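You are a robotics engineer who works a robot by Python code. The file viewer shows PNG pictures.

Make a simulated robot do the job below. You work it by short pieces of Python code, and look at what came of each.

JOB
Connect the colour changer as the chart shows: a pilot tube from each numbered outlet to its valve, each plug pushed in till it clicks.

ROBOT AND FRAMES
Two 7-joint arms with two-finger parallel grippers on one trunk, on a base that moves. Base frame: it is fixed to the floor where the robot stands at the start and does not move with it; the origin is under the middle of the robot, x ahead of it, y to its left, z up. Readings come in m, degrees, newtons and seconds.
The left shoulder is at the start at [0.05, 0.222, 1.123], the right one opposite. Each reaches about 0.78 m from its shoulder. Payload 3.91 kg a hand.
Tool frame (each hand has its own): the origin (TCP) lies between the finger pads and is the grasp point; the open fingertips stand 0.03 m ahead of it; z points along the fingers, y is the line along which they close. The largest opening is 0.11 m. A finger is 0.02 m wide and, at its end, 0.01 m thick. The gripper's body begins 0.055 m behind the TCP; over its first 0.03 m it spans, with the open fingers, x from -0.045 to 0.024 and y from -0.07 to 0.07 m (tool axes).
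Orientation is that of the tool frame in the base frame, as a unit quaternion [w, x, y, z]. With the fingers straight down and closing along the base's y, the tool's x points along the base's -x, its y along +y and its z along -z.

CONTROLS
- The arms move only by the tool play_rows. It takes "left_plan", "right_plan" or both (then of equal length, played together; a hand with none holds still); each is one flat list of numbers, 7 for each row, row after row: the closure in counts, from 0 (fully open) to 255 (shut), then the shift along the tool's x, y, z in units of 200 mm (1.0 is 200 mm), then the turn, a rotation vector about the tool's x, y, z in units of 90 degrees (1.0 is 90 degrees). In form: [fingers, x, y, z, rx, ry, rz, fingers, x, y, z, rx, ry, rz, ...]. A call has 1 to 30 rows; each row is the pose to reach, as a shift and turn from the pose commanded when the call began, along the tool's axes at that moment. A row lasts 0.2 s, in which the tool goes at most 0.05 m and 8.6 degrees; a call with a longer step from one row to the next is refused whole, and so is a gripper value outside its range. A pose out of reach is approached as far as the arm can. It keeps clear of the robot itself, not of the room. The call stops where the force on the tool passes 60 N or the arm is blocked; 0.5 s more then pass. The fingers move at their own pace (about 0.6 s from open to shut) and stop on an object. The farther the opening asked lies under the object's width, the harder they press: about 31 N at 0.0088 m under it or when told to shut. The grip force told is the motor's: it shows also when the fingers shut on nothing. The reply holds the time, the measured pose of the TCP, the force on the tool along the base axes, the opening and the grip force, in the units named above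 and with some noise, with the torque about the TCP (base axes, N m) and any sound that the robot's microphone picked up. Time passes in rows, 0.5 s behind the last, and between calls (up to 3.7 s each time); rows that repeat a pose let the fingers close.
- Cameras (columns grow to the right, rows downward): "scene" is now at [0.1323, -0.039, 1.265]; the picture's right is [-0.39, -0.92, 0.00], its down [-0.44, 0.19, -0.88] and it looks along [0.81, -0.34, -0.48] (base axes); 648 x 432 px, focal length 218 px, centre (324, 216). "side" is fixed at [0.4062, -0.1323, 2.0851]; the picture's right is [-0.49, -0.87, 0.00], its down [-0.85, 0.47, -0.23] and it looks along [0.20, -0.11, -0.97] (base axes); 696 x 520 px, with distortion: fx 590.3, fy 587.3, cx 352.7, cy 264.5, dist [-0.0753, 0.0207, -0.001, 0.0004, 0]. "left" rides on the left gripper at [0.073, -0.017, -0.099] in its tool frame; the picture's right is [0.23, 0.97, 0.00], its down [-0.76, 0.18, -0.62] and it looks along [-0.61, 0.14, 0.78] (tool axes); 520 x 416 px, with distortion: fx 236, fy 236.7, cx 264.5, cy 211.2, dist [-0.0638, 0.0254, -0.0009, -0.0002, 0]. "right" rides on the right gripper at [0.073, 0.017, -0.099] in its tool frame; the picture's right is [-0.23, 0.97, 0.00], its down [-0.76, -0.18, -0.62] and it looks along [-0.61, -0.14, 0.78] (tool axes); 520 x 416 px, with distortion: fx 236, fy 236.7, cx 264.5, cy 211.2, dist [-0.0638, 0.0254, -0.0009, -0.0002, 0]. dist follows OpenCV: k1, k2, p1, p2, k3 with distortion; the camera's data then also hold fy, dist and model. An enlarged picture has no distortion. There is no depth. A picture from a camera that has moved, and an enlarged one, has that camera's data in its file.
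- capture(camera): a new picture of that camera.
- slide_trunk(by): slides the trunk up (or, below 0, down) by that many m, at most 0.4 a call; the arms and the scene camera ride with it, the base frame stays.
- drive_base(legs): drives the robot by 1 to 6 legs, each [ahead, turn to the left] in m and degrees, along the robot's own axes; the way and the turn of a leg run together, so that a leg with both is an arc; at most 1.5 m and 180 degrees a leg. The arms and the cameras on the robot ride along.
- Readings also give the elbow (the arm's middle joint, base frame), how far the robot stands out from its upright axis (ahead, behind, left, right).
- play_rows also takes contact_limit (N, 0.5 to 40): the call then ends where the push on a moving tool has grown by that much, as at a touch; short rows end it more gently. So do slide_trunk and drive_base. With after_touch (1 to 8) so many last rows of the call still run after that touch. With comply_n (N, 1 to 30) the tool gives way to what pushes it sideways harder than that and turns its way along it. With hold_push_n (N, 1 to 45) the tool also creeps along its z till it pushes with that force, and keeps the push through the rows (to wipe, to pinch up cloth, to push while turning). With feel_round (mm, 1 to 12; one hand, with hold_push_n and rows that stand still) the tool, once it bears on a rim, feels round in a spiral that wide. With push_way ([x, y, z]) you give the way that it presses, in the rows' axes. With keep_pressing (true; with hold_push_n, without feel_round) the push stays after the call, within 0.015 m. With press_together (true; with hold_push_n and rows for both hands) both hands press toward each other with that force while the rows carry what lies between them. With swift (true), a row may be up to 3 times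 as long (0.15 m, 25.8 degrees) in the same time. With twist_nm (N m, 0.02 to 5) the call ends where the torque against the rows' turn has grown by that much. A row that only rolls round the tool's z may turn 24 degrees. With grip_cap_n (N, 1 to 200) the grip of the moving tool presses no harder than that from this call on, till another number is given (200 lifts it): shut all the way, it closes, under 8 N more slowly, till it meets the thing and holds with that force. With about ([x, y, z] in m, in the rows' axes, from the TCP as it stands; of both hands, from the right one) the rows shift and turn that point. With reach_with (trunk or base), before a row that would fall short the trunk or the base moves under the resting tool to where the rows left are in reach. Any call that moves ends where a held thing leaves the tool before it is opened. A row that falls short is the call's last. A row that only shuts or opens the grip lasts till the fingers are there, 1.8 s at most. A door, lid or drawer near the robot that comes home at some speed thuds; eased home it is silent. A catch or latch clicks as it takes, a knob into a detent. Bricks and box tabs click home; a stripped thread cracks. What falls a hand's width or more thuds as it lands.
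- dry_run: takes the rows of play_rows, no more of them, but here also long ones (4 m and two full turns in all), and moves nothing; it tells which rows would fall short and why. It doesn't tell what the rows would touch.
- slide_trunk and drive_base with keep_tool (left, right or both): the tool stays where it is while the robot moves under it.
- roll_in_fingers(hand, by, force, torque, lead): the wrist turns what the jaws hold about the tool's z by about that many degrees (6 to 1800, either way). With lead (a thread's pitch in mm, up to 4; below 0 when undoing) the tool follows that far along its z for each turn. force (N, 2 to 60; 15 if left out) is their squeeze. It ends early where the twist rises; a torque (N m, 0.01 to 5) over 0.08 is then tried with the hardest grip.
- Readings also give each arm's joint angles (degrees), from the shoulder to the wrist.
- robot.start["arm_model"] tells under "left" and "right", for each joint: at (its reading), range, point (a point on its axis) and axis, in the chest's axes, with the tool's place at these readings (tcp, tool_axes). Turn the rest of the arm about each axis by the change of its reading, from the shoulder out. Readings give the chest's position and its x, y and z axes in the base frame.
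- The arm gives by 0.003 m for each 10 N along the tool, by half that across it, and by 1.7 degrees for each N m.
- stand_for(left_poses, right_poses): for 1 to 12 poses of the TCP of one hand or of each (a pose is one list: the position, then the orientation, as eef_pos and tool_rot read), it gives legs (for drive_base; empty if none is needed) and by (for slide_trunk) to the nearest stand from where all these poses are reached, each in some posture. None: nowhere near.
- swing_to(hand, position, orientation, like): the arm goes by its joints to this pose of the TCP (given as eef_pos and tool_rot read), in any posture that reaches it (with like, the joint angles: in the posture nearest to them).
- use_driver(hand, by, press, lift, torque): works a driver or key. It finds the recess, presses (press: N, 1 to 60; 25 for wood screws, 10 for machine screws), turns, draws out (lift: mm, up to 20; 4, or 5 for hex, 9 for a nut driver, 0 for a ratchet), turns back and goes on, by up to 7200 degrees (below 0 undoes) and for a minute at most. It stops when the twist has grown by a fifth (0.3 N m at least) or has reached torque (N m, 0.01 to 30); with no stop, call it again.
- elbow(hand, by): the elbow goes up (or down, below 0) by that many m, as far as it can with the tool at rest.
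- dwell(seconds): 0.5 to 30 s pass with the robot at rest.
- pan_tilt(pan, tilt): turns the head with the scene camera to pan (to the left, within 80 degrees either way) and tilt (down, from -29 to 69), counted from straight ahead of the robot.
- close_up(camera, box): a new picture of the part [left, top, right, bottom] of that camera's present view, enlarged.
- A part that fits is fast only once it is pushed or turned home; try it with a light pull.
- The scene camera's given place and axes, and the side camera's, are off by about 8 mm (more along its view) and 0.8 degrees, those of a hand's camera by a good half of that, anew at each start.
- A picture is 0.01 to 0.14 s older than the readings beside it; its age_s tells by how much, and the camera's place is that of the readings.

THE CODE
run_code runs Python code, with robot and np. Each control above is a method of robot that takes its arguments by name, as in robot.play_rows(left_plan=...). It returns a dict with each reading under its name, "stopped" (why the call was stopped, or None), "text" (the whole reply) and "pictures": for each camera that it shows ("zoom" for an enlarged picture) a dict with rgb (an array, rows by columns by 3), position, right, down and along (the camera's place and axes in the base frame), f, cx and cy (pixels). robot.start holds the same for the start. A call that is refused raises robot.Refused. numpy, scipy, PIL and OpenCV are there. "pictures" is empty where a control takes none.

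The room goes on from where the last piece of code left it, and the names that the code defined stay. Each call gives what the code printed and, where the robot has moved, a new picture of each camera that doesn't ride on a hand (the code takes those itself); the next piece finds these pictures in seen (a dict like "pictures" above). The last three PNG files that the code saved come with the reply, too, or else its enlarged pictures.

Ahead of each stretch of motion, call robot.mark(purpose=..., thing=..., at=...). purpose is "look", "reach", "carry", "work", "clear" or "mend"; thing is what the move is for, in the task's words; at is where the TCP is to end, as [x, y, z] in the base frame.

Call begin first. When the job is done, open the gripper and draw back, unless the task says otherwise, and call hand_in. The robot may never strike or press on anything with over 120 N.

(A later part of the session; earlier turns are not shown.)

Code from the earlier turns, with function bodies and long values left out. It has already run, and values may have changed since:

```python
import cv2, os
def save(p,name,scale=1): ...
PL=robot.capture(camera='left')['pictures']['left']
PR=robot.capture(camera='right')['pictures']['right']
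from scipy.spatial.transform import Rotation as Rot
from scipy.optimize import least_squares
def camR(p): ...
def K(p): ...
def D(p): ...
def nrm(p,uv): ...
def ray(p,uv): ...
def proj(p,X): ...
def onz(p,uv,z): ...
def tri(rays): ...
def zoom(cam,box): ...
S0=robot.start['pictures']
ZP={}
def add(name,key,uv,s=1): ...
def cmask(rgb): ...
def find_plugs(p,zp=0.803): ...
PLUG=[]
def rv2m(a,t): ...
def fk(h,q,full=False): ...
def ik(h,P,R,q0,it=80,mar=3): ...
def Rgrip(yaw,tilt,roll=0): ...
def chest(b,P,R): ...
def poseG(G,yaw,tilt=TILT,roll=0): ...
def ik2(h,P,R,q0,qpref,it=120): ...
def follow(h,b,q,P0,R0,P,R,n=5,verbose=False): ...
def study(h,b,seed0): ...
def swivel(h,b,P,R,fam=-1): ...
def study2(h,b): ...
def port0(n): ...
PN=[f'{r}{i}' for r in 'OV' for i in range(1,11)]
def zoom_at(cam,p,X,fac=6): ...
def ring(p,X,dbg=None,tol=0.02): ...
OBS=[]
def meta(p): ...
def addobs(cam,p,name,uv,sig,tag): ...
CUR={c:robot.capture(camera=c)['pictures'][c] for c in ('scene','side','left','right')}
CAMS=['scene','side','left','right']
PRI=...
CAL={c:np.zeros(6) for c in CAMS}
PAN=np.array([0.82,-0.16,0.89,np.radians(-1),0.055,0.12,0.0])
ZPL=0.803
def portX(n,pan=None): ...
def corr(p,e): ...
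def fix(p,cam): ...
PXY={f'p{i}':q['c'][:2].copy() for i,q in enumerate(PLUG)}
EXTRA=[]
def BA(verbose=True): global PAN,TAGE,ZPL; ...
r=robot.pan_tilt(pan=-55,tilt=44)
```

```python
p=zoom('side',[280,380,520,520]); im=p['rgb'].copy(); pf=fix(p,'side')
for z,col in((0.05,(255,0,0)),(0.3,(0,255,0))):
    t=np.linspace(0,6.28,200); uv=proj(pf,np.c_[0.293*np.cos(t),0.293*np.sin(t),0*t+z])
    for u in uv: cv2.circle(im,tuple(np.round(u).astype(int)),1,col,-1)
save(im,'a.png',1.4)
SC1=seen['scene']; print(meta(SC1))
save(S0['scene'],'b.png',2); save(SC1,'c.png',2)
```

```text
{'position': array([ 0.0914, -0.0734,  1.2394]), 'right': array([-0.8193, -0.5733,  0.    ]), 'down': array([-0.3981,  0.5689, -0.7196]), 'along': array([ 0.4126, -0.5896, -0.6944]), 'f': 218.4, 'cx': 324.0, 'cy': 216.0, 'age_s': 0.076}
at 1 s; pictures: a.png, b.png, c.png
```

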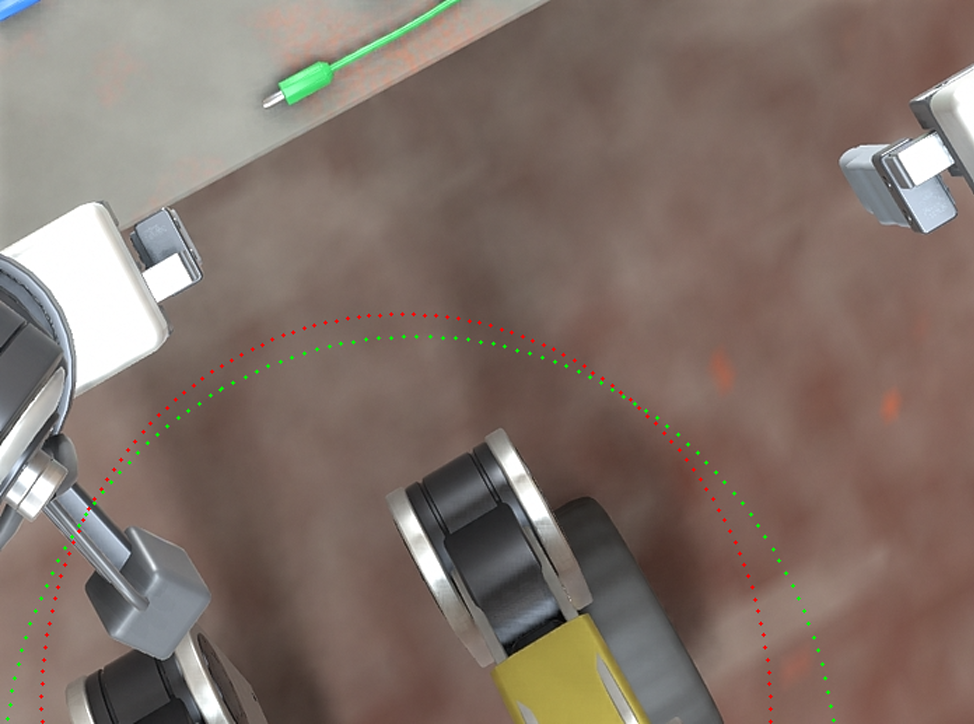

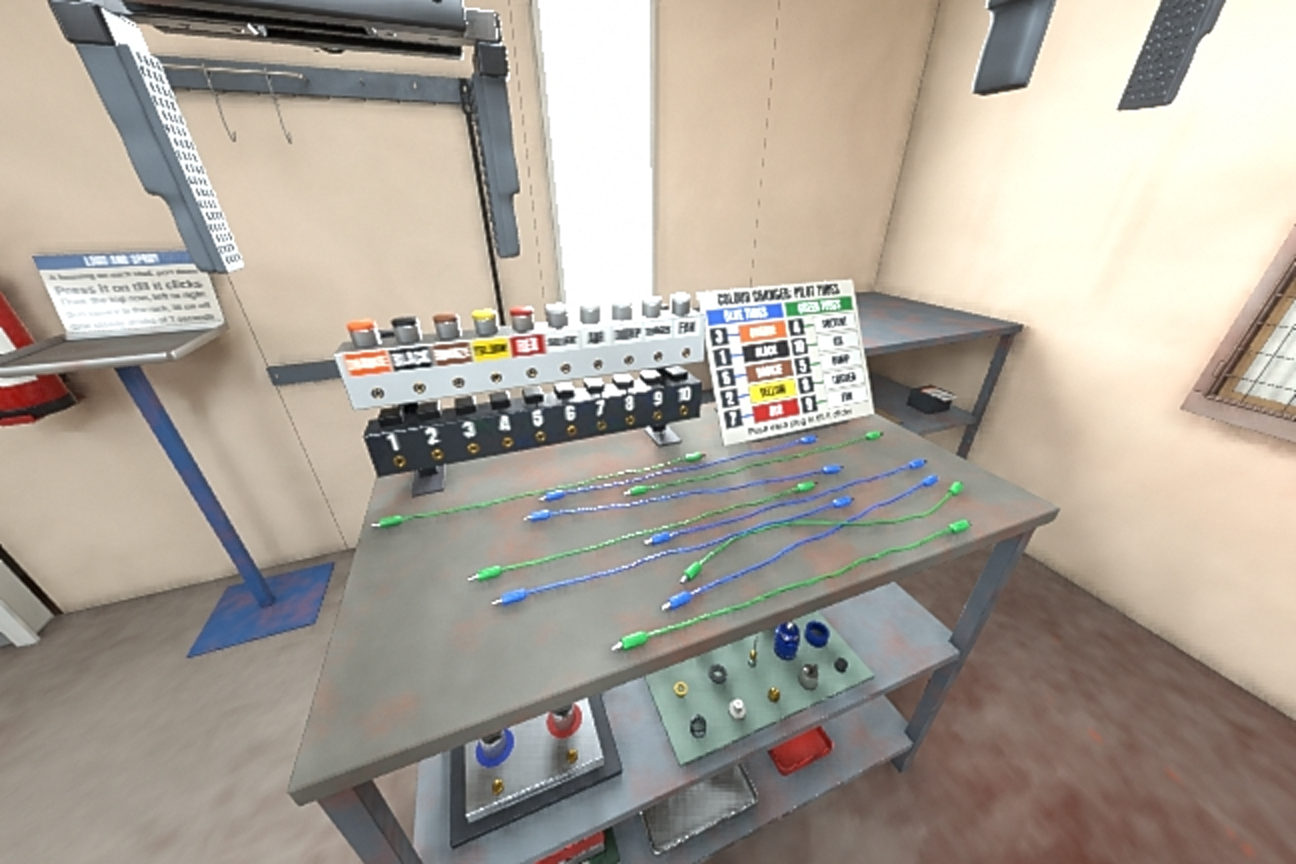

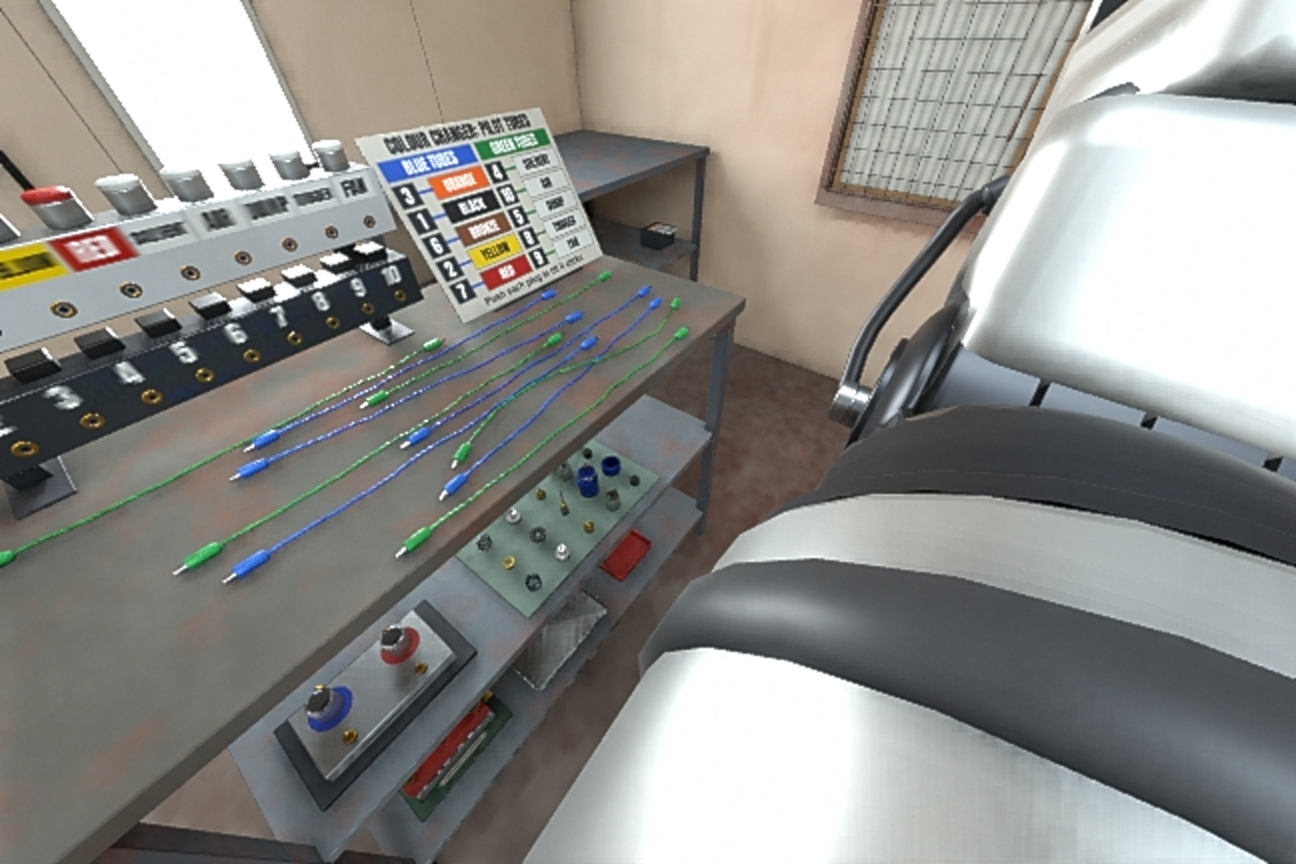

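```python
def gather(cam,tag,ports=PN,plugs=(),sigp=0.6,full=None):
    full=robot.capture(camera=cam)['pictures'][cam] if full is None else full
    ff=fix(full,cam);got=[]
    for n in ports:
        p=zoom_at(cam,ff,portX(n))
        if p is None: continue
        uv=ring(fix(p,cam),portX(n),tol=0.012)
        if uv is not None: addobs(cam,p,n,uv,sigp/p['f'],tag);got.append(n)
    for i in plugs:
        c=np.r_[PXY[f'p{i}'],ZPL];p=zoom_at(cam,ff,c)
        if p is None: continue
        f=[d for d in find_plugs(fix(p,cam),ZPL) if d['col']==PLUG[i]['col'] and np.linalg.norm(d['c']-c)<0.015]
        if f: addobs(cam,p,f'p{i}',f[0]['uv'],1.5/p['f'],tag);got.append(i)
    print(cam,got); return full
gather('scene','s1',plugs=range(20)); BA()
def drag(a,b,n):
    A=PXY[f'p{a}'];B=PXY[f'p{b}'];L=np.linalg.norm(A-B);pts=np.linspace(A,B,40);d=L/39
    T=portX(n)[:2]-[0.06,0]
    for s in np.linspace(0,1,100):
        pts[0]=A+(T-A)*s
        for k in range(1,40):
            v=pts[k]-pts[k-1];l=np.linalg.norm(v)
            if l>d*0.88: pts[k]=pts[k-1]+v/l*(d*0.88 if s==1 else min(l,d))
    v=pts[-1]-pts[-3];return pts[-1],np.degrees(np.arctan2(v[1],v[0]))
tests=[]
for n in ('O1','V1','O10','V10'): tests.append((n,*poseG(portX(n)-[0.018,0,0],-1)))
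P3=lambda i:np.r_[PXY[f'p{i}'],ZPL]
tests+=[('p0',*poseG(P3(0),75,roll=-8)),('p1',*poseG(P3(1),-77,roll=8))]
for i in (2,4,6,8,12,10,14,16,18): tests.append((f'p{i}',*poseG(P3(i),PLUG[i]['yaw'])))
for a,n in ((2,'O3'),(6,'O1'),(12,'O2'),(4,'O5'),(10,'O6'),(16,'O7'),(8,'O8'),(14,'O9'),(18,'O10')):
    e,y=drag(a,a+1,n);print(a,n,e,round(y));tests.append((f'f{a+1}',*poseG(np.r_[e,ZPL],y)))
study('right',(0.12,-0.03,35,0.07),[10,100,0,90,90,-80,0])
save(S0['side'],'s.png')
```

```text
scene ['O3', 'O4', 'O5', 'O6', 'O7', 'O8', 'O9', 'O10', 'V4', 'V5', 'V6', 'V7', 'V8', 'V9', 'V10', 1, 2, 3, 4, 5, 6, 7, 8, 9, 10, 11, 12, 13, 14, 15, 16, 17, 18, 19]
scene [ 5.1  1.9 20.1] [ 0.37 -0.54  0.06] sd [1.4 2.2 1.9] rms 0.23
side [-1.1 -1.9  0.3] [-0.28 -0.17 -0.06] sd [1.9 3.3 4.2] rms 0.25
left [-0.8 -0.9 -4.6] [-0.12 -0.14  0.12] sd [1.6 2.  2.6] rms 0.31
right [ 0.6 -0.5  1.2] [-0.03  0.17  0.14] sd [1.9 2.  2.3] rms 0.24
panel [ 0.8172 -0.1554  0.8968 -0.0207  0.0539  0.1145  0.0002] yaw -1.1875416541898136 sd [0.0048 0.0023 0.0039 0.0029 0.0003 0.0007 0.0003]
plug z 0.828459296660245 0.004232601763351676
2 O3 [ 0.7277 -0.4602] -91
6 O1 [ 0.6587 -0.3406] -98
12 O2 [ 0.5479 -0.2894] -92
4 O5 [ 0.6899 -0.5582] -91
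10 O6 [ 0.5773 -0.5239] -90
16 O7 [ 0.4986 -0.4502] -84
8 O8 [ 0.5997 -0.3598] -91
14 O9 [ 0.5021 -0.5016] -92
18 O10 [ 0.4406 -0.36  ] -96
right (0.12, -0.03, 35, 0.07)
seed [ 19. 103. -48. 129.  40. -55.  92.]
  O1   err 0.000 [ 69  36 -78  73  40 -76  78] dist 0.494 elbow [ 0.57 -0.18  1.11]
  V1   err 0.000 [ 85  38 -82  78  51 -85  75] dist 0.480 elbow [ 0.59 -0.18  1.17]
  O10  err 0.000 [ 26 104 -66  86  84 -21  36] dist 0.455 elbow [ 0.44 -0.43  1.25]
  V10  err 0.000 [ 58 110 -71  91  87 -46  24] dist 0.440 elbow [ 0.4  -0.46  1.24]
  p0   err 0.000 [ 51  42 -60  71  67 -47 -21] dist 0.499 elbow [ 0.55 -0.23  1.05]
  p1   err 0.000 [ 17  81 -44  84  47 -74 128] dist 0.463 elbow [ 0.48 -0.41  1.14]
  p2   err 0.000 [ 16  71 -31  79 107 -55 -66] dist 0.479 elbow [ 0.49 -0.38  1.09]
  p4   err 0.000 [  4  90 -43  74 -33  54  75] dist 0.493 elbow [ 0.47 -0.42  1.18]
  p6   err 0.000 [ 12  76 -35  94 102 -43 -50] dist 0.430 elbow [ 0.48 -0.4   1.12]
  p8   err 0.000 [ 21  73 -48 111  82 -40 -29] dist 0.366 elbow [ 0.49 -0.38  1.1 ]
  p12  err 0.000 [ 16  82 -52 121  74 -31 -20] dist 0.321 elbow [ 0.48 -0.41  1.14]
  p10  err 0.000 [  6 107 -69 105  -3  30  51] dist 0.389 elbow [ 0.45 -0.42  1.26]
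  p14  err 0.000 [  6 109 -71 108 -16  37  39] dist 0.375 elbow [ 0.45 -0.42  1.27]
  p16  err 0.000 [ 10 111 -83 123   7  18  28] dist 0.313 elbow [ 0.44 -0.42  1.28]
  p18  err 0.000 [ 16 105 -86 137 -35  -5  77] dist 0.254 elbow [ 0.44 -0.43  1.25]
  f3   err 0.000 [ 25  82 -53  69  60 -77 123] dist 0.504 elbow [ 0.48 -0.4   1.15]
  f7   err 0.000 [ 34  81 -63  93  61 -93 150] dist 0.431 elbow [ 0.49 -0.4   1.14]
  f13  err 0.000 [  -7   80  -27  121   53 -101  167] dist 0.321 elbow [ 0.46 -0.42  1.13]
  f5   err 0.000 [ 18  92 -64  66  73 -59 117] dist 0.512 elbow [ 0.47 -0.42  1.19]
  f11  err 0.000 [ 32 107 -91 100  60 -54 143] dist 0.408 elbow [ 0.43 -0.44  1.25]
  f17  err 0.000 [  46  111 -107  124   41  -66  159] dist 0.308 elbow [ 0.39 -0.46  1.25]
  f9   err 0.000 [ 16  92 -56 110  59 -83 156] dist 0.368 elbow [ 0.47 -0.42  1.19]
  f15  err 0.000 [  46  114 -108  115   48  -59  154] dist 0.347 elbow [ 0.39 -0.46  1.26]
  f19  err 0.004 [  95  112 -145  137   41  -94  170] dist 0.254 elbow [ 0.37 -0.47  1.17]
at 1 s; pictures: s.png
```

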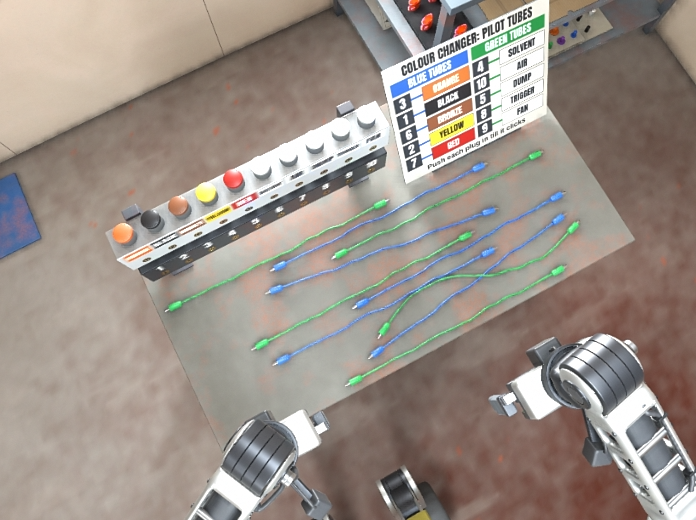

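```python
for nm,uv in (('knee',(500/1.4,430/1.4)),('knee in',(390/1.4,495/1.4)),('wheel',(595/1.4,498/1.4)),('wheel',(720/1.4,720/1.4))):
    print(nm,[onz(pf,uv,z).round(3) for z in ((0.35,0.5,0.6) if 'knee' in nm else (0.1,0.2))])
s0=fix(S0['scene'],'scene');l0=fix(PL,'left');r0=fix(PR,'right');s1=fix(SC1,'scene')
print('top corner L',tri([ray(s0,(145,396)),ray(l0,(341,108)),ray(r0,(491,70))]))
print('top corner R',tri([ray(s0,(529,254)),ray(r0,(96,156)),ray(s1,(372,149))]))
print('mid shelf R',tri([ray(s0,(479,326)),ray(r0,(154,122)),ray(s1,(356,216))]))
print('low shelf R',tri([ray(s0,(456,372)),ray(r0,(177,101)),ray(s1,(350,257))]))
print('mid shelf L',tri([ray(l0,(302,82)),ray(r0,(402,62)),ray(s1,(165,430))]))
```

```text
knee [array([ 0.177, -0.162,  0.35 ]), array([ 0.197, -0.16 ,  0.5  ]), array([ 0.21 , -0.158,  0.6  ])]
knee in [array([ 0.177, -0.073,  0.35 ]), array([ 0.197, -0.078,  0.5  ]), array([ 0.21 , -0.082,  0.6  ])]
wheel [array([ 0.062, -0.207,  0.1  ]), array([ 0.079, -0.203,  0.2  ])]
wheel [array([-0.127, -0.209,  0.1  ]), array([-0.1  , -0.205,  0.2  ])]
top corner L (array([0.4286, 0.1614, 0.8154]), [np.float64(0.0005509996278010674), np.float64(0.0018169084516166348), np.float64(0.0019877022196827425)])
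top corner R (array([ 0.4088, -0.8556,  0.8187]), [np.float64(0.0011924689664405054), np.float64(0.00023549829300242964), np.float64(0.0012808012452119677)])
mid shelf R (array([ 0.4374, -0.8452,  0.4409]), [np.float64(0.005133854929576264), np.float64(0.004373153313517396), np.float64(0.0030446284976518765)])
low shelf R (array([ 0.4422, -0.8567,  0.0751]), [np.float64(0.00691375991586961), np.float64(0.0029619612581563526), np.float64(0.004763648229512747)])
mid shelf L (array([0.4438, 0.1267, 0.4575]), [np.float64(0.0020480938978108144), np.float64(0.0024834491664846893), np.float64(0.0022864641785332687)])
at 1 s; pictures: none, as the robot has not moved
```

```python
robot.mark(purpose='reach',thing='pilot tubes (stand at the table)',at=[0.574,-0.095,1.393])
r=robot.drive_base(legs=[[0.07,0],[0.052,35]]); print(r['stopped'],r['robot x, y, heading'])
r=robot.slide_trunk(by=0.07); print(r['text']); ST=r
```

```text
None [0.121, 0.0123, 34.4]
t: 5.7
left_eef_pos: [0.4632, 0.2299, 1.3239]
left_tool_rot: [0.0, -0.296, 0.955, 0.001]
left_wrist_force: [0.7, 0.4, 0.3]
left_ft_torque: [-0.02, 0.0, 0.02]
left_finger_gap: 0.1102
left_grasp_force: 0.0
left_joint angles: [129.4, 1.2, -84.4, 56.7, -57.8, 115.0, -115.1]
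left_elbow: [0.2313, 0.3445, 1.3851]
right_eef_pos: [0.5759, -0.0985, 1.3924]
right_tool_rot: [0.001, -0.295, 0.956, 0.001]
right_wrist_force: [0.2, -0.3, 0.3]
right_ft_torque: [0.01, 0.01, 0.0]
right_finger_gap: 0.1099
right_grasp_force: 0.0
right_joint angles: [2.2, 146.7, 20.2, 75.5, 146.3, -115.1, 9.1]
right_elbow: [0.384, -0.2663, 1.4436]
trunk travel left (down, up): [-0.435, 0.048]
robot x, y, heading: [0.1211, 0.0124, 34.4]
stands out: [0.449, 0.293, 0.293, 0.448]
chest position: [0.1191, 0.0142, 1.1926]
chest axes: [[0.8253, 0.5648, -0.0002], [-0.5648, 0.8253, 0.0001], [0.0002, 0.0, 1.0]]
head pan, tilt: [-55.0, 44.0]
at 6 s; pictures: scene, side
```

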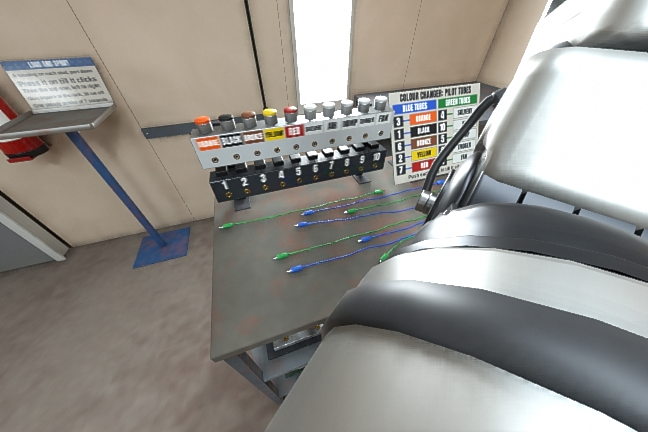

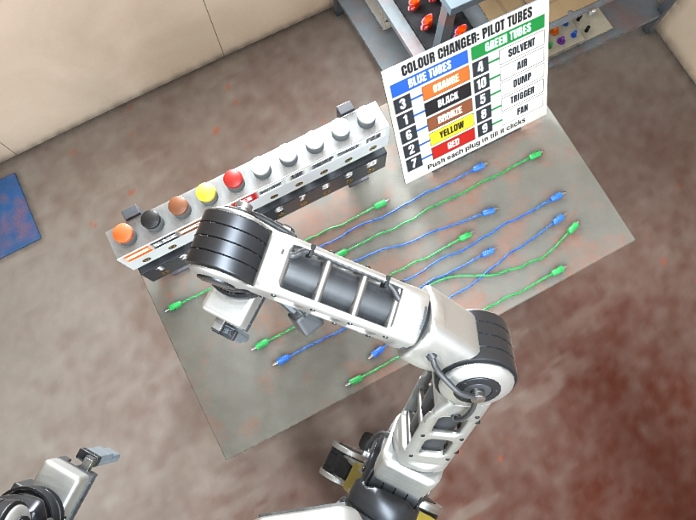

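```python
f1=gather('scene','s2',plugs=range(20)); f2=gather('right','s2',plugs=range(20)); f3=gather('left','s2',plugs=range(20)); BA()
save(f2,'a.png',2); save(f3,'b.png',2)
```

```text
scene ['O1', 'O2', 'O3', 'O4', 'O5', 'O6', 'O7', 'O8', 'O9', 'O10', 'V1', 'V2', 'V3', 'V4', 'V5', 'V6', 'V7', 'V8', 'V9', 'V10', 0, 1, 2, 3, 4, 6, 8, 10, 12, 14]
right ['O1', 'O2', 'O3', 'O4', 'O5', 'O6', 'O7', 'O8', 'O9', 'O10', 'V1', 'V2', 'V3', 'V4', 'V5', 'V6', 'V7', 'V8', 'V9', 'V10', 0, 1, 2, 3, 4, 6, 8, 10, 12]
left ['O1', 'O2', 'O3', 'O4', 'O5', 'V1', 'V2', 'V3', 0, 2, 6, 8]
scene [ 4.4  2.4 21.5] [ 0.36 -0.47  0.1 ] sd [1.  1.5 1.5] rms 0.33
side [-1.  -1.6  1.3] [-0.22 -0.17  0.02] sd [1.6 2.4 2.9] rms 0.27
left [-1.1 -1.  -2.6] [-0.11 -0.19  0.19] sd [1.3 1.5 1.8] rms 0.3
right [1.1 0.3 2.6] [-0.    0.1   0.21] sd [1.6 1.7 1.9] rms 0.3
panel [ 0.8188 -0.1563  0.895  -0.0221  0.0539  0.1147  0.    ] yaw -1.2654336015928762 sd [0.0029 0.0021 0.0024 0.0025 0.0002 0.0004 0.0002]
plug z 0.8268064889611073 0.0025331019915677652
at 6 s; pictures: a.png, b.png
```

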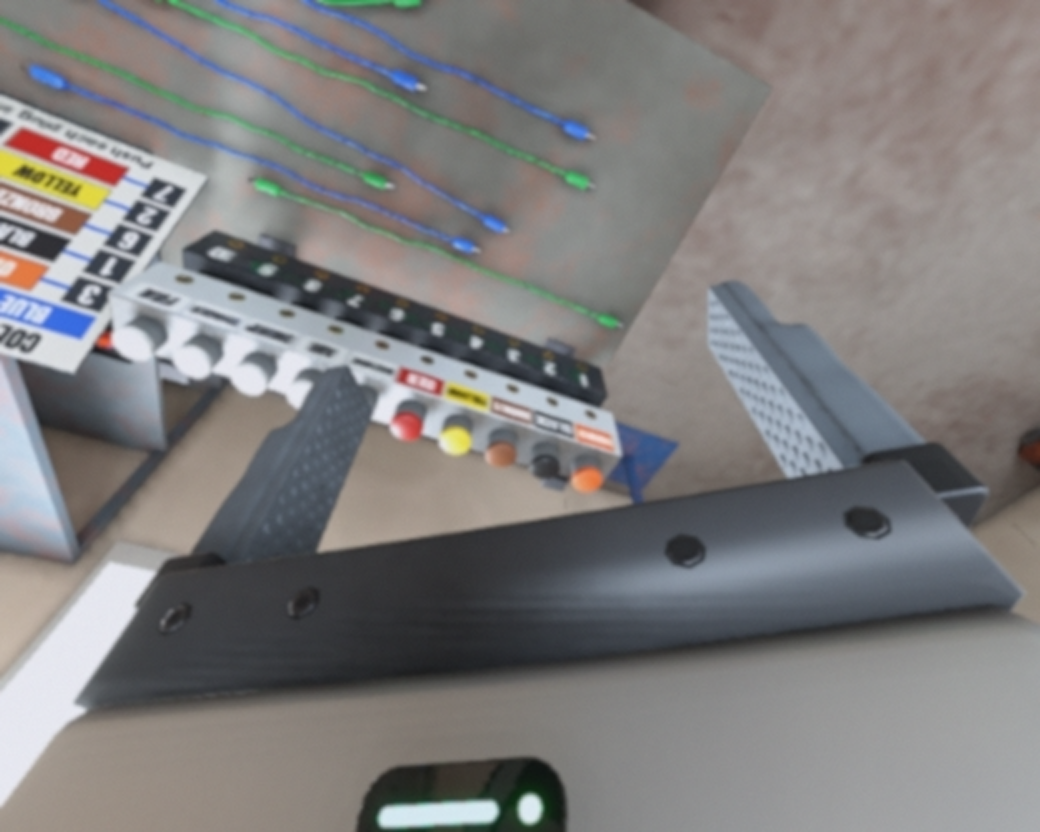

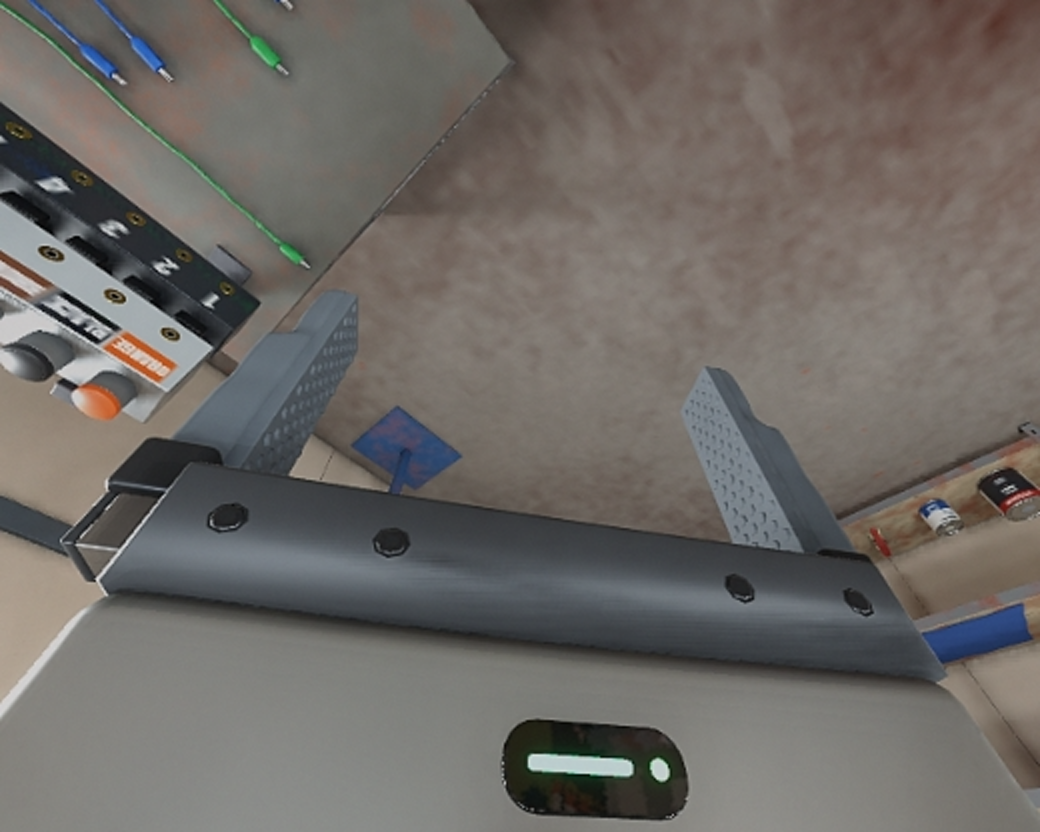

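```python
def q2R(q): return Rot.from_quat([q[1],q[2],q[3],q[0]]).as_matrix()
def R2q(R):
    x,y,z,w=Rot.from_matrix(R).as_quat();return [float(w),float(x),float(y),float(z)]
def pose(r): return np.array(r['right_eef_pos']),q2R(r['right_tool_rot'])
rr=robot.capture(camera='right'); print([k for k in rr])
P,R=pose(ST); pc=rr['pictures']['right']
print(R.T@(pc['position']-P), R.T@camR(pc))
P0_,R0_=pose(robot.start); print(R0_.T@(S0['right']['position']-P0_), R0_.T@camR(S0['right']))
ims=[]
for s in (1,-1):
    X=P+R@[0,s*0.055,0.02]
    p=zoom_at('right',pc,X);pf=fix(p,'right');im=cv2.resize(p['rgb'],None,fx=2,fy=2,interpolation=cv2.INTER_CUBIC)
    for pt in [(0.01,s*0.055,0.03),(-0.01,s*0.055,0.03),(0.01,s*0.065,0.03),(0.01,s*0.055,0.01),(-0.01,s*0.055,0.01)]:
        u=proj(pf,P+R@np.array(pt))[0];cv2.circle(im,tuple(np.round(u*2+.5).astype(int)),3,(255,0,0),-1)
    ims.append((p,im))
save(ims[0][1],'a.png');save(ims[1][1],'b.png')
```

```text
['stopped', 'text', 'taken', 'pictures']
[ 0.0736  0.0168 -0.1   ] [[-0.2261 -0.762  -0.6069]
 [ 0.9741 -0.1772 -0.1404]
 [-0.0006 -0.6229  0.7823]]
[ 0.0711  0.0168 -0.0999] [[-0.2261 -0.7613 -0.6077]
 [ 0.9741 -0.1768 -0.141 ]
 [-0.0001 -0.6239  0.7815]]
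at 6 s; pictures: a.png, b.png
```

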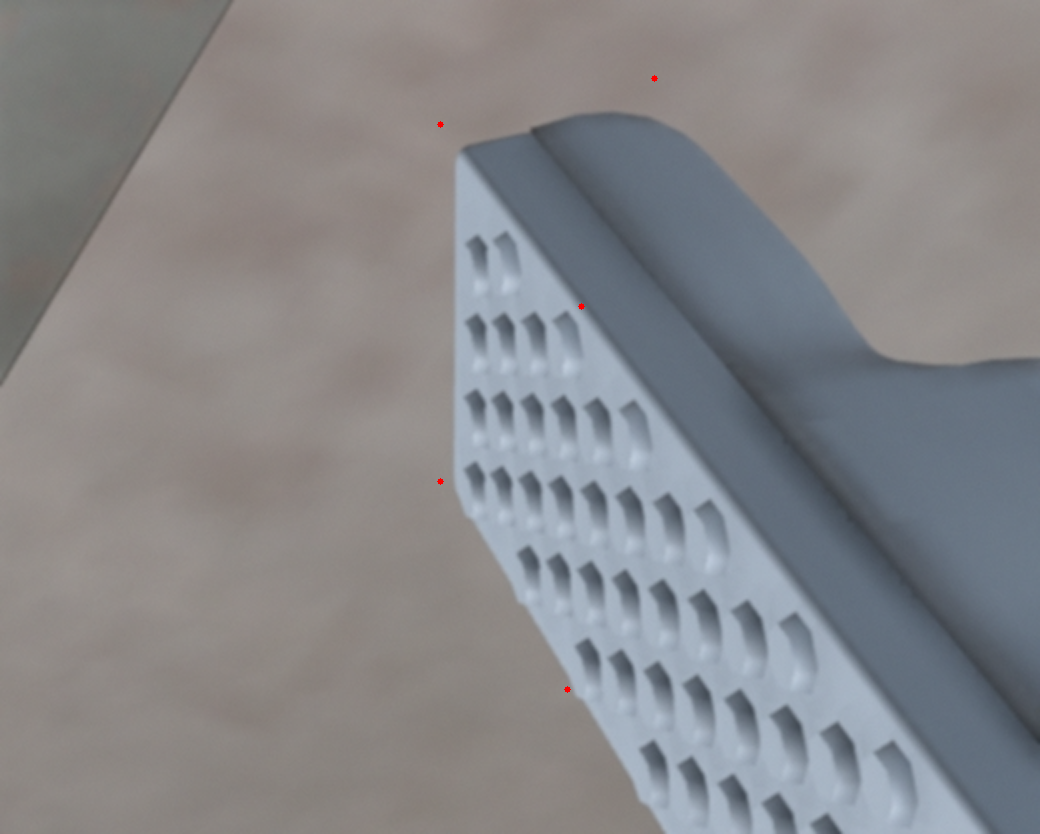

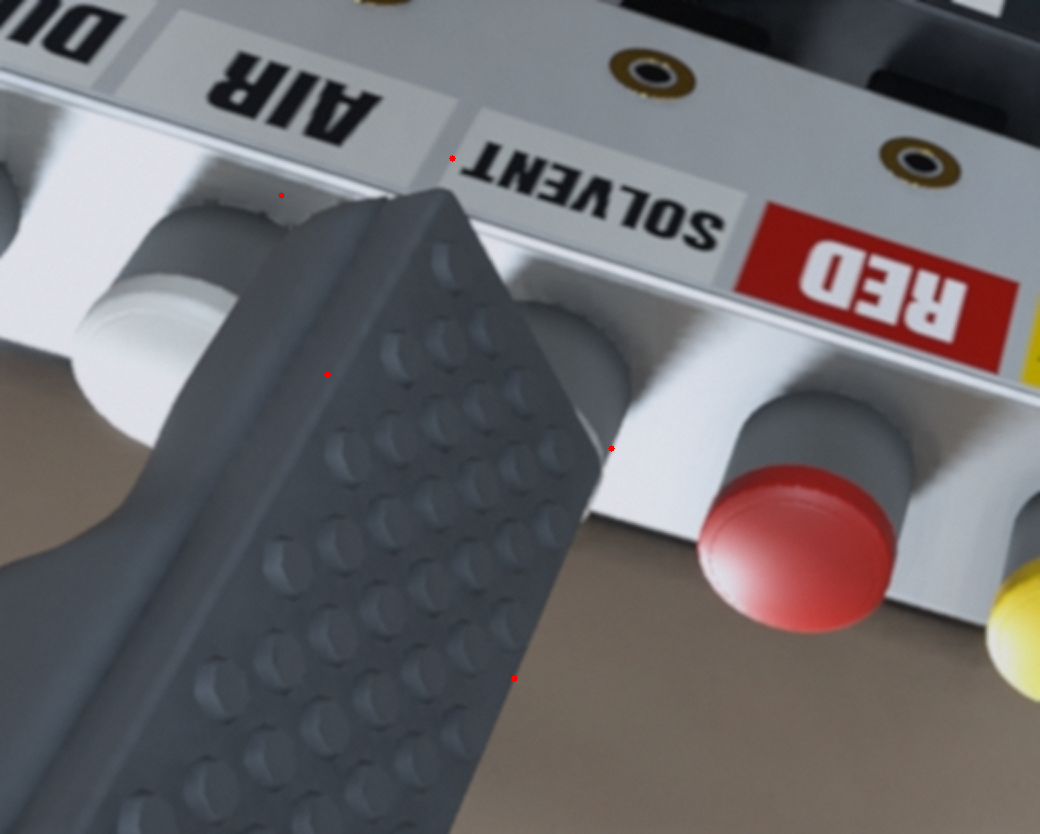

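```python
print(rr['text'],rr['taken'])
print(S0['right']['position'],PR['position'],CUR['right']['position'],f2['position'],pc['position'])
for i in range(4):
    q=robot.capture(camera='right')['pictures']['right'];print(q['position'],q['along'],q['age_s'])
for st,pic in ((robot.start,S0['left']),(ST,f3)):
    Pl,Rl=np.array(st['left_eef_pos']),q2R(st['left_tool_rot']);print(Rl.T@(pic['position']-Pl))
def fkw(st,h='right'):
    p,r=fk(h,st[h+'_joint angles']);C=np.array(st['chest axes']).T;return np.array(st['chest position'])+C@p,C@r
print(fkw(robot.start)[0],robot.start['right_eef_pos'],fkw(ST)[0],ST['right_eef_pos'])
print(robot.start['right_tool_rot'],ST['right_tool_rot'])
```

```text
taken 
[ 0.239  -0.3342  1.4232] [ 0.239  -0.3342  1.4232] [ 0.239  -0.3342  1.4232] [ 0.5055 -0.1264  1.4922] [ 0.5055 -0.1264  1.4922]
[ 0.5055 -0.1264  1.4922] [ 0.5815  0.228  -0.781 ] 0.099
[ 0.5055 -0.1264  1.4922] [ 0.5815  0.228  -0.781 ] 0.099
[ 0.5055 -0.1264  1.4922] [ 0.5815  0.228  -0.781 ] 0.099
[ 0.5055 -0.1264  1.4922] [ 0.5815  0.228  -0.781 ] 0.099
[ 0.073  -0.0163 -0.0983]
[ 0.0751 -0.0166 -0.1008]
[ 0.3117 -0.3503  1.3247] [0.3103, -0.3508, 1.3234] [ 0.5744 -0.0995  1.3937] [0.5759, -0.0985, 1.3924]
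[0.001, 0.0, 1.0, 0.001] [0.001, -0.295, 0.956, 0.001]
at 6 s; pictures: none, as the robot has not moved
```

```python
MP=np.array([0.073,0.017,-0.099]);al=np.array([-0.6075,-0.1410,0.7817]);al/=np.linalg.norm(al)
rt=np.cross(al,[0,0,-1.]);rt/=np.linalg.norm(rt); 
if rt[1]<0: rt=-rt
MR=np.array([rt,np.cross(al,rt),al]).T;print(MR)
def toolpose(p):
    """tool pose from the right camera's reported (uncorrected) pose"""
    R=camR(p)@MR.T;return np.array(p['position'])-R@MP,R
FT=[]
for (p,_),s,uvs in zip(ims,(1,-1),([(460,148),(455,490)],[(446,186),(603,467)])):
    for sx,uv in zip((1,-1),uvs): FT.append((np.array([sx*0.0097,s*0.055,0.0298]),nrm(p,(np.array(uv)-.5)/2)[0]))
def ftres(cal,pan,z):
    e=cal['right'];r=[]
    for X,n in FT:
        Xc=Rot.from_rotvec(-e[3:]).apply(MR.T@(X-MP)-e[:3]);r+=list((Xc[:2]/Xc[2]-n)*Xc[2]/0.0004)
    return np.array(r)
EXTRA[:]=[ftres];BA();print(ftres(CAL,0,0))
print(toolpose(pc)[0],ST['right_eef_pos'])
```

```text
[[-0.2261 -0.7615 -0.6075]
 [ 0.9741 -0.1767 -0.141 ]
 [-0.     -0.6237  0.7817]]
scene [ 4.6  3.1 21.9] [ 0.35 -0.41  0.14] sd [0.7 1.  0.7] rms 0.33
side [-0.5 -1.3  2.5] [-0.24 -0.15  0.09] sd [1.1 1.6 1.5] rms 0.27
left [-1.4 -1.8 -2.1] [-0.11 -0.22  0.25] sd [0.9 0.9 0.8] rms 0.29
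right [ 0.7 -0.8  3. ] [0.01 0.07 0.27] sd [0.3 0.3 0.5] rms 0.3
panel [ 0.8181 -0.1572  0.8943 -0.0233  0.0539  0.1147  0.0001] yaw -1.3368973711922245 sd [0.0015 0.0007 0.0013 0.0015 0.0001 0.0003 0.0002]
plug z 0.8260971287010798 0.0013984380798951954
[-0.3014 -0.2723  0.1018  0.5429  0.0138 -0.3627  0.0699 -0.0834]
[ 0.5754 -0.099   1.3933] [0.5759, -0.0985, 1.3924]
at 6 s; pictures: none, as the robot has not moved
```

```python
def ray_tool(p,uv):
    e=CAL['right'];n=nrm(p,uv)[0];d=MR@Rot.from_rotvec(e[3:]).apply([n[0],n[1],1]);return MP+MR@e[:3],d/np.linalg.norm(d)
for nm,uv in (('plate front +y',(905,461)),('plate back +y',(1021,600)),('plate front -y',(165,575)),('plate back -y',(78,703))):
    o,d=ray_tool(f2,np.array(uv)/2)
    print(nm,[(o+d*(x-o[0])/d[0]).round(4) for x in (0.018,0.022,0.024)])
def onpanel(p,uv):
    o,d=ray(p,uv);n=np.array([np.cos(PAN[3]),np.sin(PAN[3]),0]);return o+d*((PAN[:3]-o)@n)/(d@n)
for nm,k,uv in (('low block bottom left','sc3',(52,290)),('low top left','sc3',(10,168)),('up bottom left','sc1',(62/1.5,449/1.5)),('up top right','sc2',(880/1.5,88/1.5)),('low bottom right','sc2',(856/1.5,545/1.5))):
    print(nm,onpanel(fix(ZP[k],'scene'),uv))
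print({k:v.round(4) for k,v in PXY.items() if k in('p0','p1','p2','p4','p6')})
l0=fix(f3,'left');p=zoom_at('left',l0,P3(0)); p=zoom_at('right',fix(f2,'right'),P3(8)); p=zoom_at('left',l0,P3(8))
```

```text
plate front +y [array([ 0.018 ,  0.0577, -0.0509]), array([ 0.022 ,  0.0547, -0.0543]), array([ 0.024 ,  0.0532, -0.056 ])]
plate back +y [array([ 0.018 ,  0.0568, -0.0714]), array([ 0.022 ,  0.0539, -0.0732]), array([ 0.024 ,  0.0524, -0.0742])]
plate front -y [array([ 0.018 , -0.0598, -0.0506]), array([ 0.022 , -0.0541, -0.054 ]), array([ 0.024 , -0.0512, -0.0557])]
plate back -y [array([ 0.018 , -0.0596, -0.0709]), array([ 0.022 , -0.0539, -0.0728]), array([ 0.024 , -0.051 , -0.0737])]
low block bottom left [0.8246 0.1207 0.8754]
low top left [0.8246 0.12   0.9466]
up bottom left [0.8246 0.1202 0.9891]
up top right [ 0.8116 -0.4343  1.0709]
low bottom right [ 0.8116 -0.4352  0.8748]
{'p0': array([0.7693, 0.1102]), 'p1': array([ 0.7538, -0.3911]), 'p2': array([ 0.7372, -0.1302]), 'p4': array([ 0.6966, -0.2609]), 'p6': array([ 0.695 , -0.0986])}
at 6 s; pictures: 333_zoom.png, 334_zoom.png, 335_zoom.png
```

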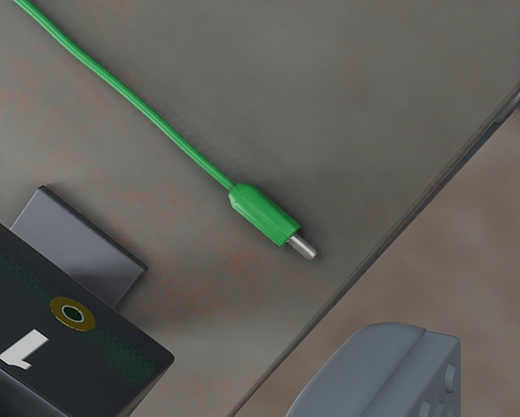

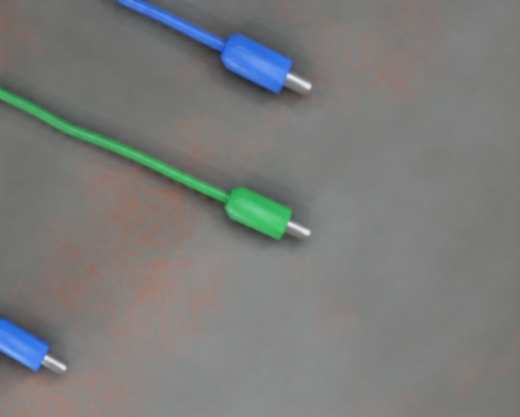

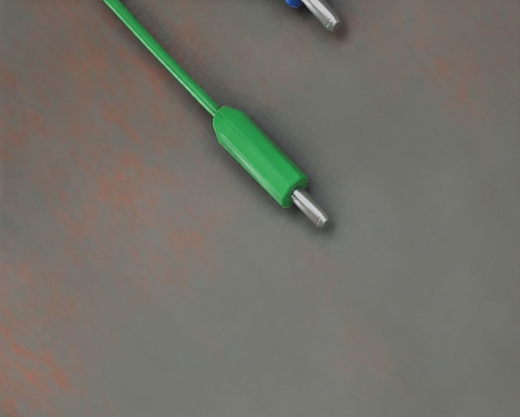

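```python
def base_of(st):
    c=st['chest position'];ax=st['chest axes'][0];return (c[0],c[1],np.degrees(np.arctan2(ax[1],ax[0])),c[2]-1.1235)
B=base_of(ST);print(B)
def cnt(w): return float(np.clip(255*(1-w/0.11),0,255))
def now():
    p=robot.capture(camera='right')['pictures']['right'];return toolpose(p)+(p,)
def path(P0,R0,wps,v=0.045,w=7.8,ease=True,smooth=0.03):
    """poses for rows through waypoints [(P,R,gap)], corners rounded, eased at both ends"""
    Ps=[P0]+[x[0] for x in wps];Rs=[R0]+[x[1] for x in wps];dP=[];dR=[];dG=[]
    g0=wps[0][2]
    for k in range(len(wps)):
        rv=Rot.from_matrix(Rs[k+1]@Rs[k].T).as_rotvec()
        n=max(2,int(np.ceil(40*max(np.linalg.norm(Ps[k+1]-Ps[k])/v,np.degrees(np.linalg.norm(rv))/w))))
        for s in np.arange(n)/n: dP.append(Ps[k]+(Ps[k+1]-Ps[k])*s);dR.append(Rot.from_rotvec(rv*s).as_matrix()@Rs[k]);dG.append(wps[k][2])
    dP.append(Ps[-1]);dR.append(Rs[-1]);dG.append(wps[-1][2]);dP=np.array(dP);dR=np.array(dR)
    T=(len(dP)-1)/40; n=int(np.ceil(T+(2 if ease else 0)-1e-6)) ; n=max(n,1)
    vel=np.ones(n)
    if ease and n>=5: vel[[0,-1]]=0.33;vel[[1,-2]]=0.67
    elif ease and n>=3: vel[[0,-1]]=0.5
    s=np.cumsum(vel)/vel.sum();idx=np.round(s*(len(dP)-1)).astype(int);out=[]
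    for i in idx:
        h=min(20,i,len(dP)-1-i)
        out.append((dP[i-h:i+h+1].mean(0),Rot.from_matrix(dR[i-h:i+h+1]).mean().as_matrix(),dG[i]))
    return out
def rows(P0,R0,poses):
    f=[]
    for P,R,g in poses: f+=[cnt(g),*(R0.T@(P-P0)/0.2),*(Rot.from_matrix(R0.T@R).as_rotvec()/(np.pi/2))]
    return [float(x) for x in f]
LOG=[]
def brief(r):
    global ST
    ST=r;LOG.append({k:v for k,v in r.items() if k!='pictures'})
    ex=[l for l in r['text'].split('\n') if not any(l.startswith(k) for k in('t:','left_','right_eef','right_tool','right_wrist','right_ft','right_finger','right_grasp','right_joint','right_elbow','trunk travel','robot x','stands','chest','head'))]
    print('t',r['t'],'stop',r['stopped'],'F',r['right_wrist_force'],'gap',r['right_finger_gap'],'grip',r['right_grasp_force'],'q',np.round(r['right_joint angles']).astype(int),'chest z',r['chest position'][2],ex)
    return r
def go(wps,dry=False,kw={},**pk):
    P0,R0,_=now();ps=path(P0,R0,wps,**pk)
    if dry:
        r=robot.dry_run(right_plan=rows(P0,R0,ps[:30]));print(len(ps),r['text']);return r
    assert len(ps)<=30,len(ps)
    r=brief(robot.play_rows(right_plan=rows(P0,R0,ps),**kw))
    P,R,_=now();print('   rows',len(ps),'err mm',((P-wps[-1][0])*1000).round(1),'deg',np.degrees(Rot.from_matrix(R@wps[-1][1].T).as_rotvec()).round(2))
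    return r
Pw,Rw=poseG([0.70,0.07,0.93],70,roll=-5)
q,e=ik2('right',*chest(B,Pw,Rw),[45,55,-60,85,67,-47,-21],np.array([45,55,-60,85,67,-47,-21]));print(q,e)
q0=np.array(ST['right_joint angles']);Rz=Rot.from_euler('z',B[2],degrees=True).as_matrix();C=np.array([B[0],B[1],1.1235+B[3]])
for s in np.linspace(0,1,9):
    p,r,pts,_=fk('right',q0+(q-q0)*s,True);print(C+Rz@p,(Rz@r)[:,2],C+Rz@pts[3],C+Rz@pts[5])
r=go([(Pw,Rw,0.04)],dry=True)
```

```text
(0.1191, 0.0142, np.float64(34.38606855306168), 0.06910000000000016)
[ 48.8909  66.7501 -55.6635 106.617   69.7134 -55.1432  -0.6392] 1.275511487444227e-07
[ 0.5744 -0.0995  1.3938] [ 0.0025  0.0023 -1.    ] [ 0.3824 -0.2659  1.4457] [ 0.5739 -0.0999  1.5838]
[ 0.6244 -0.1642  1.3493] [ 0.0695  0.0666 -0.9954] [ 0.3904 -0.3135  1.4124] [ 0.6113 -0.1768  1.5384]
[ 0.6653 -0.2132  1.2865] [ 0.1156  0.1027 -0.988 ] [ 0.4012 -0.3508  1.3704] [ 0.6433 -0.2327  1.4743]
[ 0.6974 -0.2373  1.2119] [ 0.1464  0.1269 -0.9811] [ 0.4156 -0.3759  1.3228] [ 0.6696 -0.2614  1.3983]
[ 0.7214 -0.2312  1.1342] [ 0.172   0.1537 -0.973 ] [ 0.4336 -0.3874  1.2728] [ 0.6887 -0.2604  1.3191]
[ 0.7365 -0.1937  1.0627] [ 0.2012  0.1965 -0.9596] [ 0.4548 -0.3848  1.2238] [ 0.6983 -0.231   1.2451]
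[ 0.7401 -0.1276  1.0056] [ 0.235   0.2674 -0.9345] [ 0.4782 -0.3685  1.1793] [ 0.6955 -0.1784  1.1832]
[ 0.7278 -0.0396  0.9686] [ 0.2628  0.3743 -0.8893] [ 0.5023 -0.3398  1.1419] [ 0.6778 -0.1106  1.1376]
[0.6942 0.0602 0.9543] [ 0.2633  0.5146 -0.816 ] [ 0.5252 -0.3006  1.1138] [ 0.6442 -0.0375  1.1094]
13 every row is in reach
at 6 s; pictures: scene, side
```

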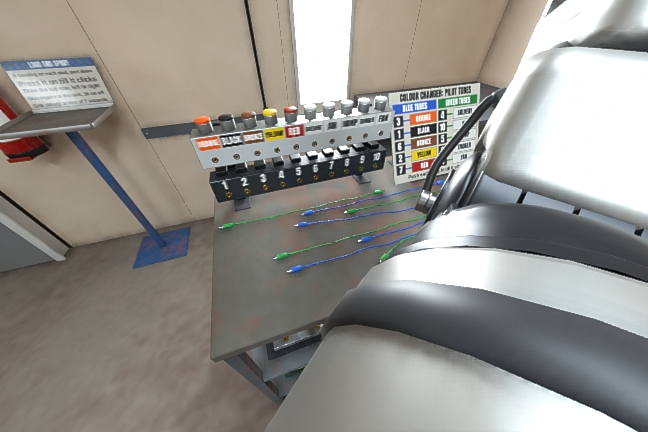

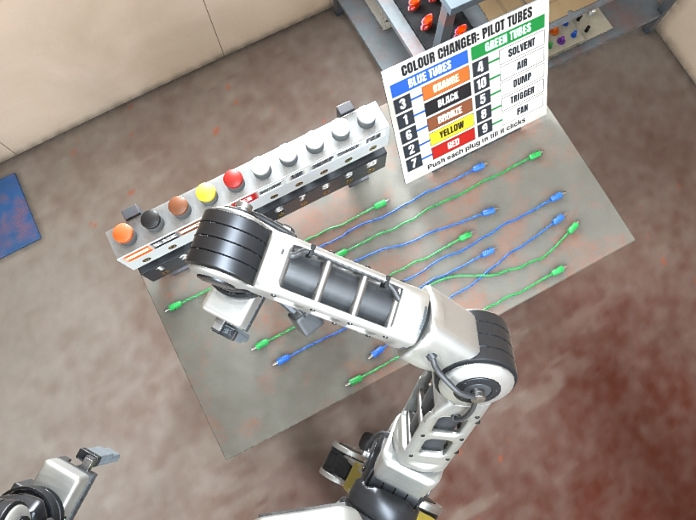

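```python
robot.mark(purpose='reach',thing='green pilot tube, left plug (for outlet 4)',at=[float(x) for x in poseG(P3(0),85,roll=-5)[0]])
r=go([(Pw,Rw,0.028)],v=0.035,w=6)
f=gather('right','h1',plugs=range(20)); save(f,'a.png',2)
```

```text
t 9.5 stop None F [0.1, -0.5, 0.0] gap 0.0284 grip 0.1 q [-52 128  21 107  90 -15  12] chest z 1.1909 ["right joints allow a turn about the tool's z of: [160.0, -180.0]"]
   rows 16 err mm [-0.2 -0.3 -1. ] deg [-0.19  0.24 -0.26]
right ['O1', 'O2', 0]
at 9 s; pictures: scene, side, a.png
```

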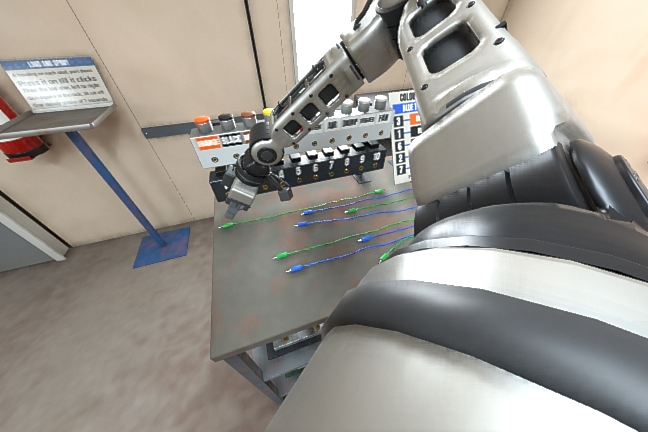

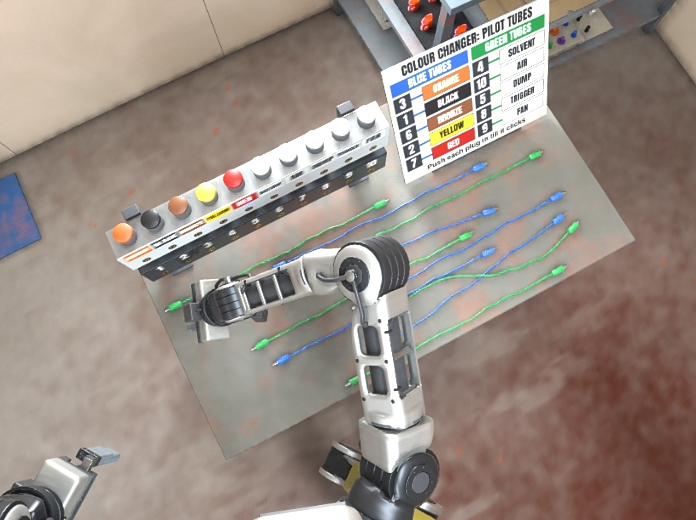

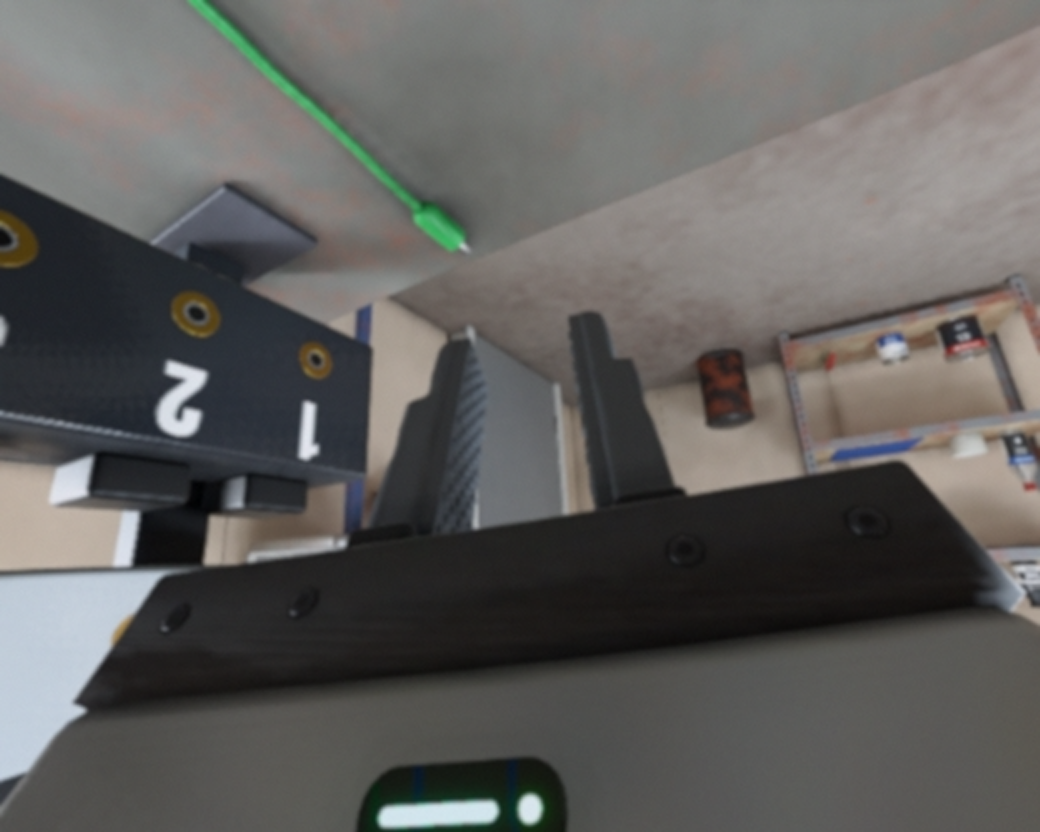

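```python
BA(); 
P,R,pc=now(); z0=zoom_at('right',fix(pc,'right'),P3(0)); save(z0,'a.png',2)
sc=robot.capture(camera='scene')['pictures']['scene']; zs=zoom_at('scene',fix(sc,'scene'),P+[0.03,0,-0.04],fac=4); save(zs,'b.png',1.5)
sd=robot.capture(camera='left')['pictures']['left']; save(sd,'c.png',2)
print(ST['right_elbow'])
```

```text
scene [ 4.8  3.5 21.8] [ 0.34 -0.43  0.12] sd [0.6 0.9 0.6] rms 0.34
side [-0.8 -1.6  2. ] [-0.25 -0.15  0.06] sd [1.  1.5 1. ] rms 0.27
left [-1.1 -1.8 -1.9] [-0.09 -0.2   0.23] sd [0.8 0.9 0.7] rms 0.29
right [ 0.6 -0.7  3. ] [0.04 0.09 0.24] sd [0.3 0.3 0.4] rms 0.31
panel [ 0.8184 -0.1569  0.8934 -0.0227  0.0539  0.1148  0.0001] yaw -1.3033305503784434 sd [0.0008 0.0006 0.0006 0.0012 0.0001 0.0002 0.0002]
plug z 0.8251987187138659 0.000714094607608222
[0.5487, -0.2392, 1.2907]
at 9 s; pictures: a.png, b.png, c.png
```

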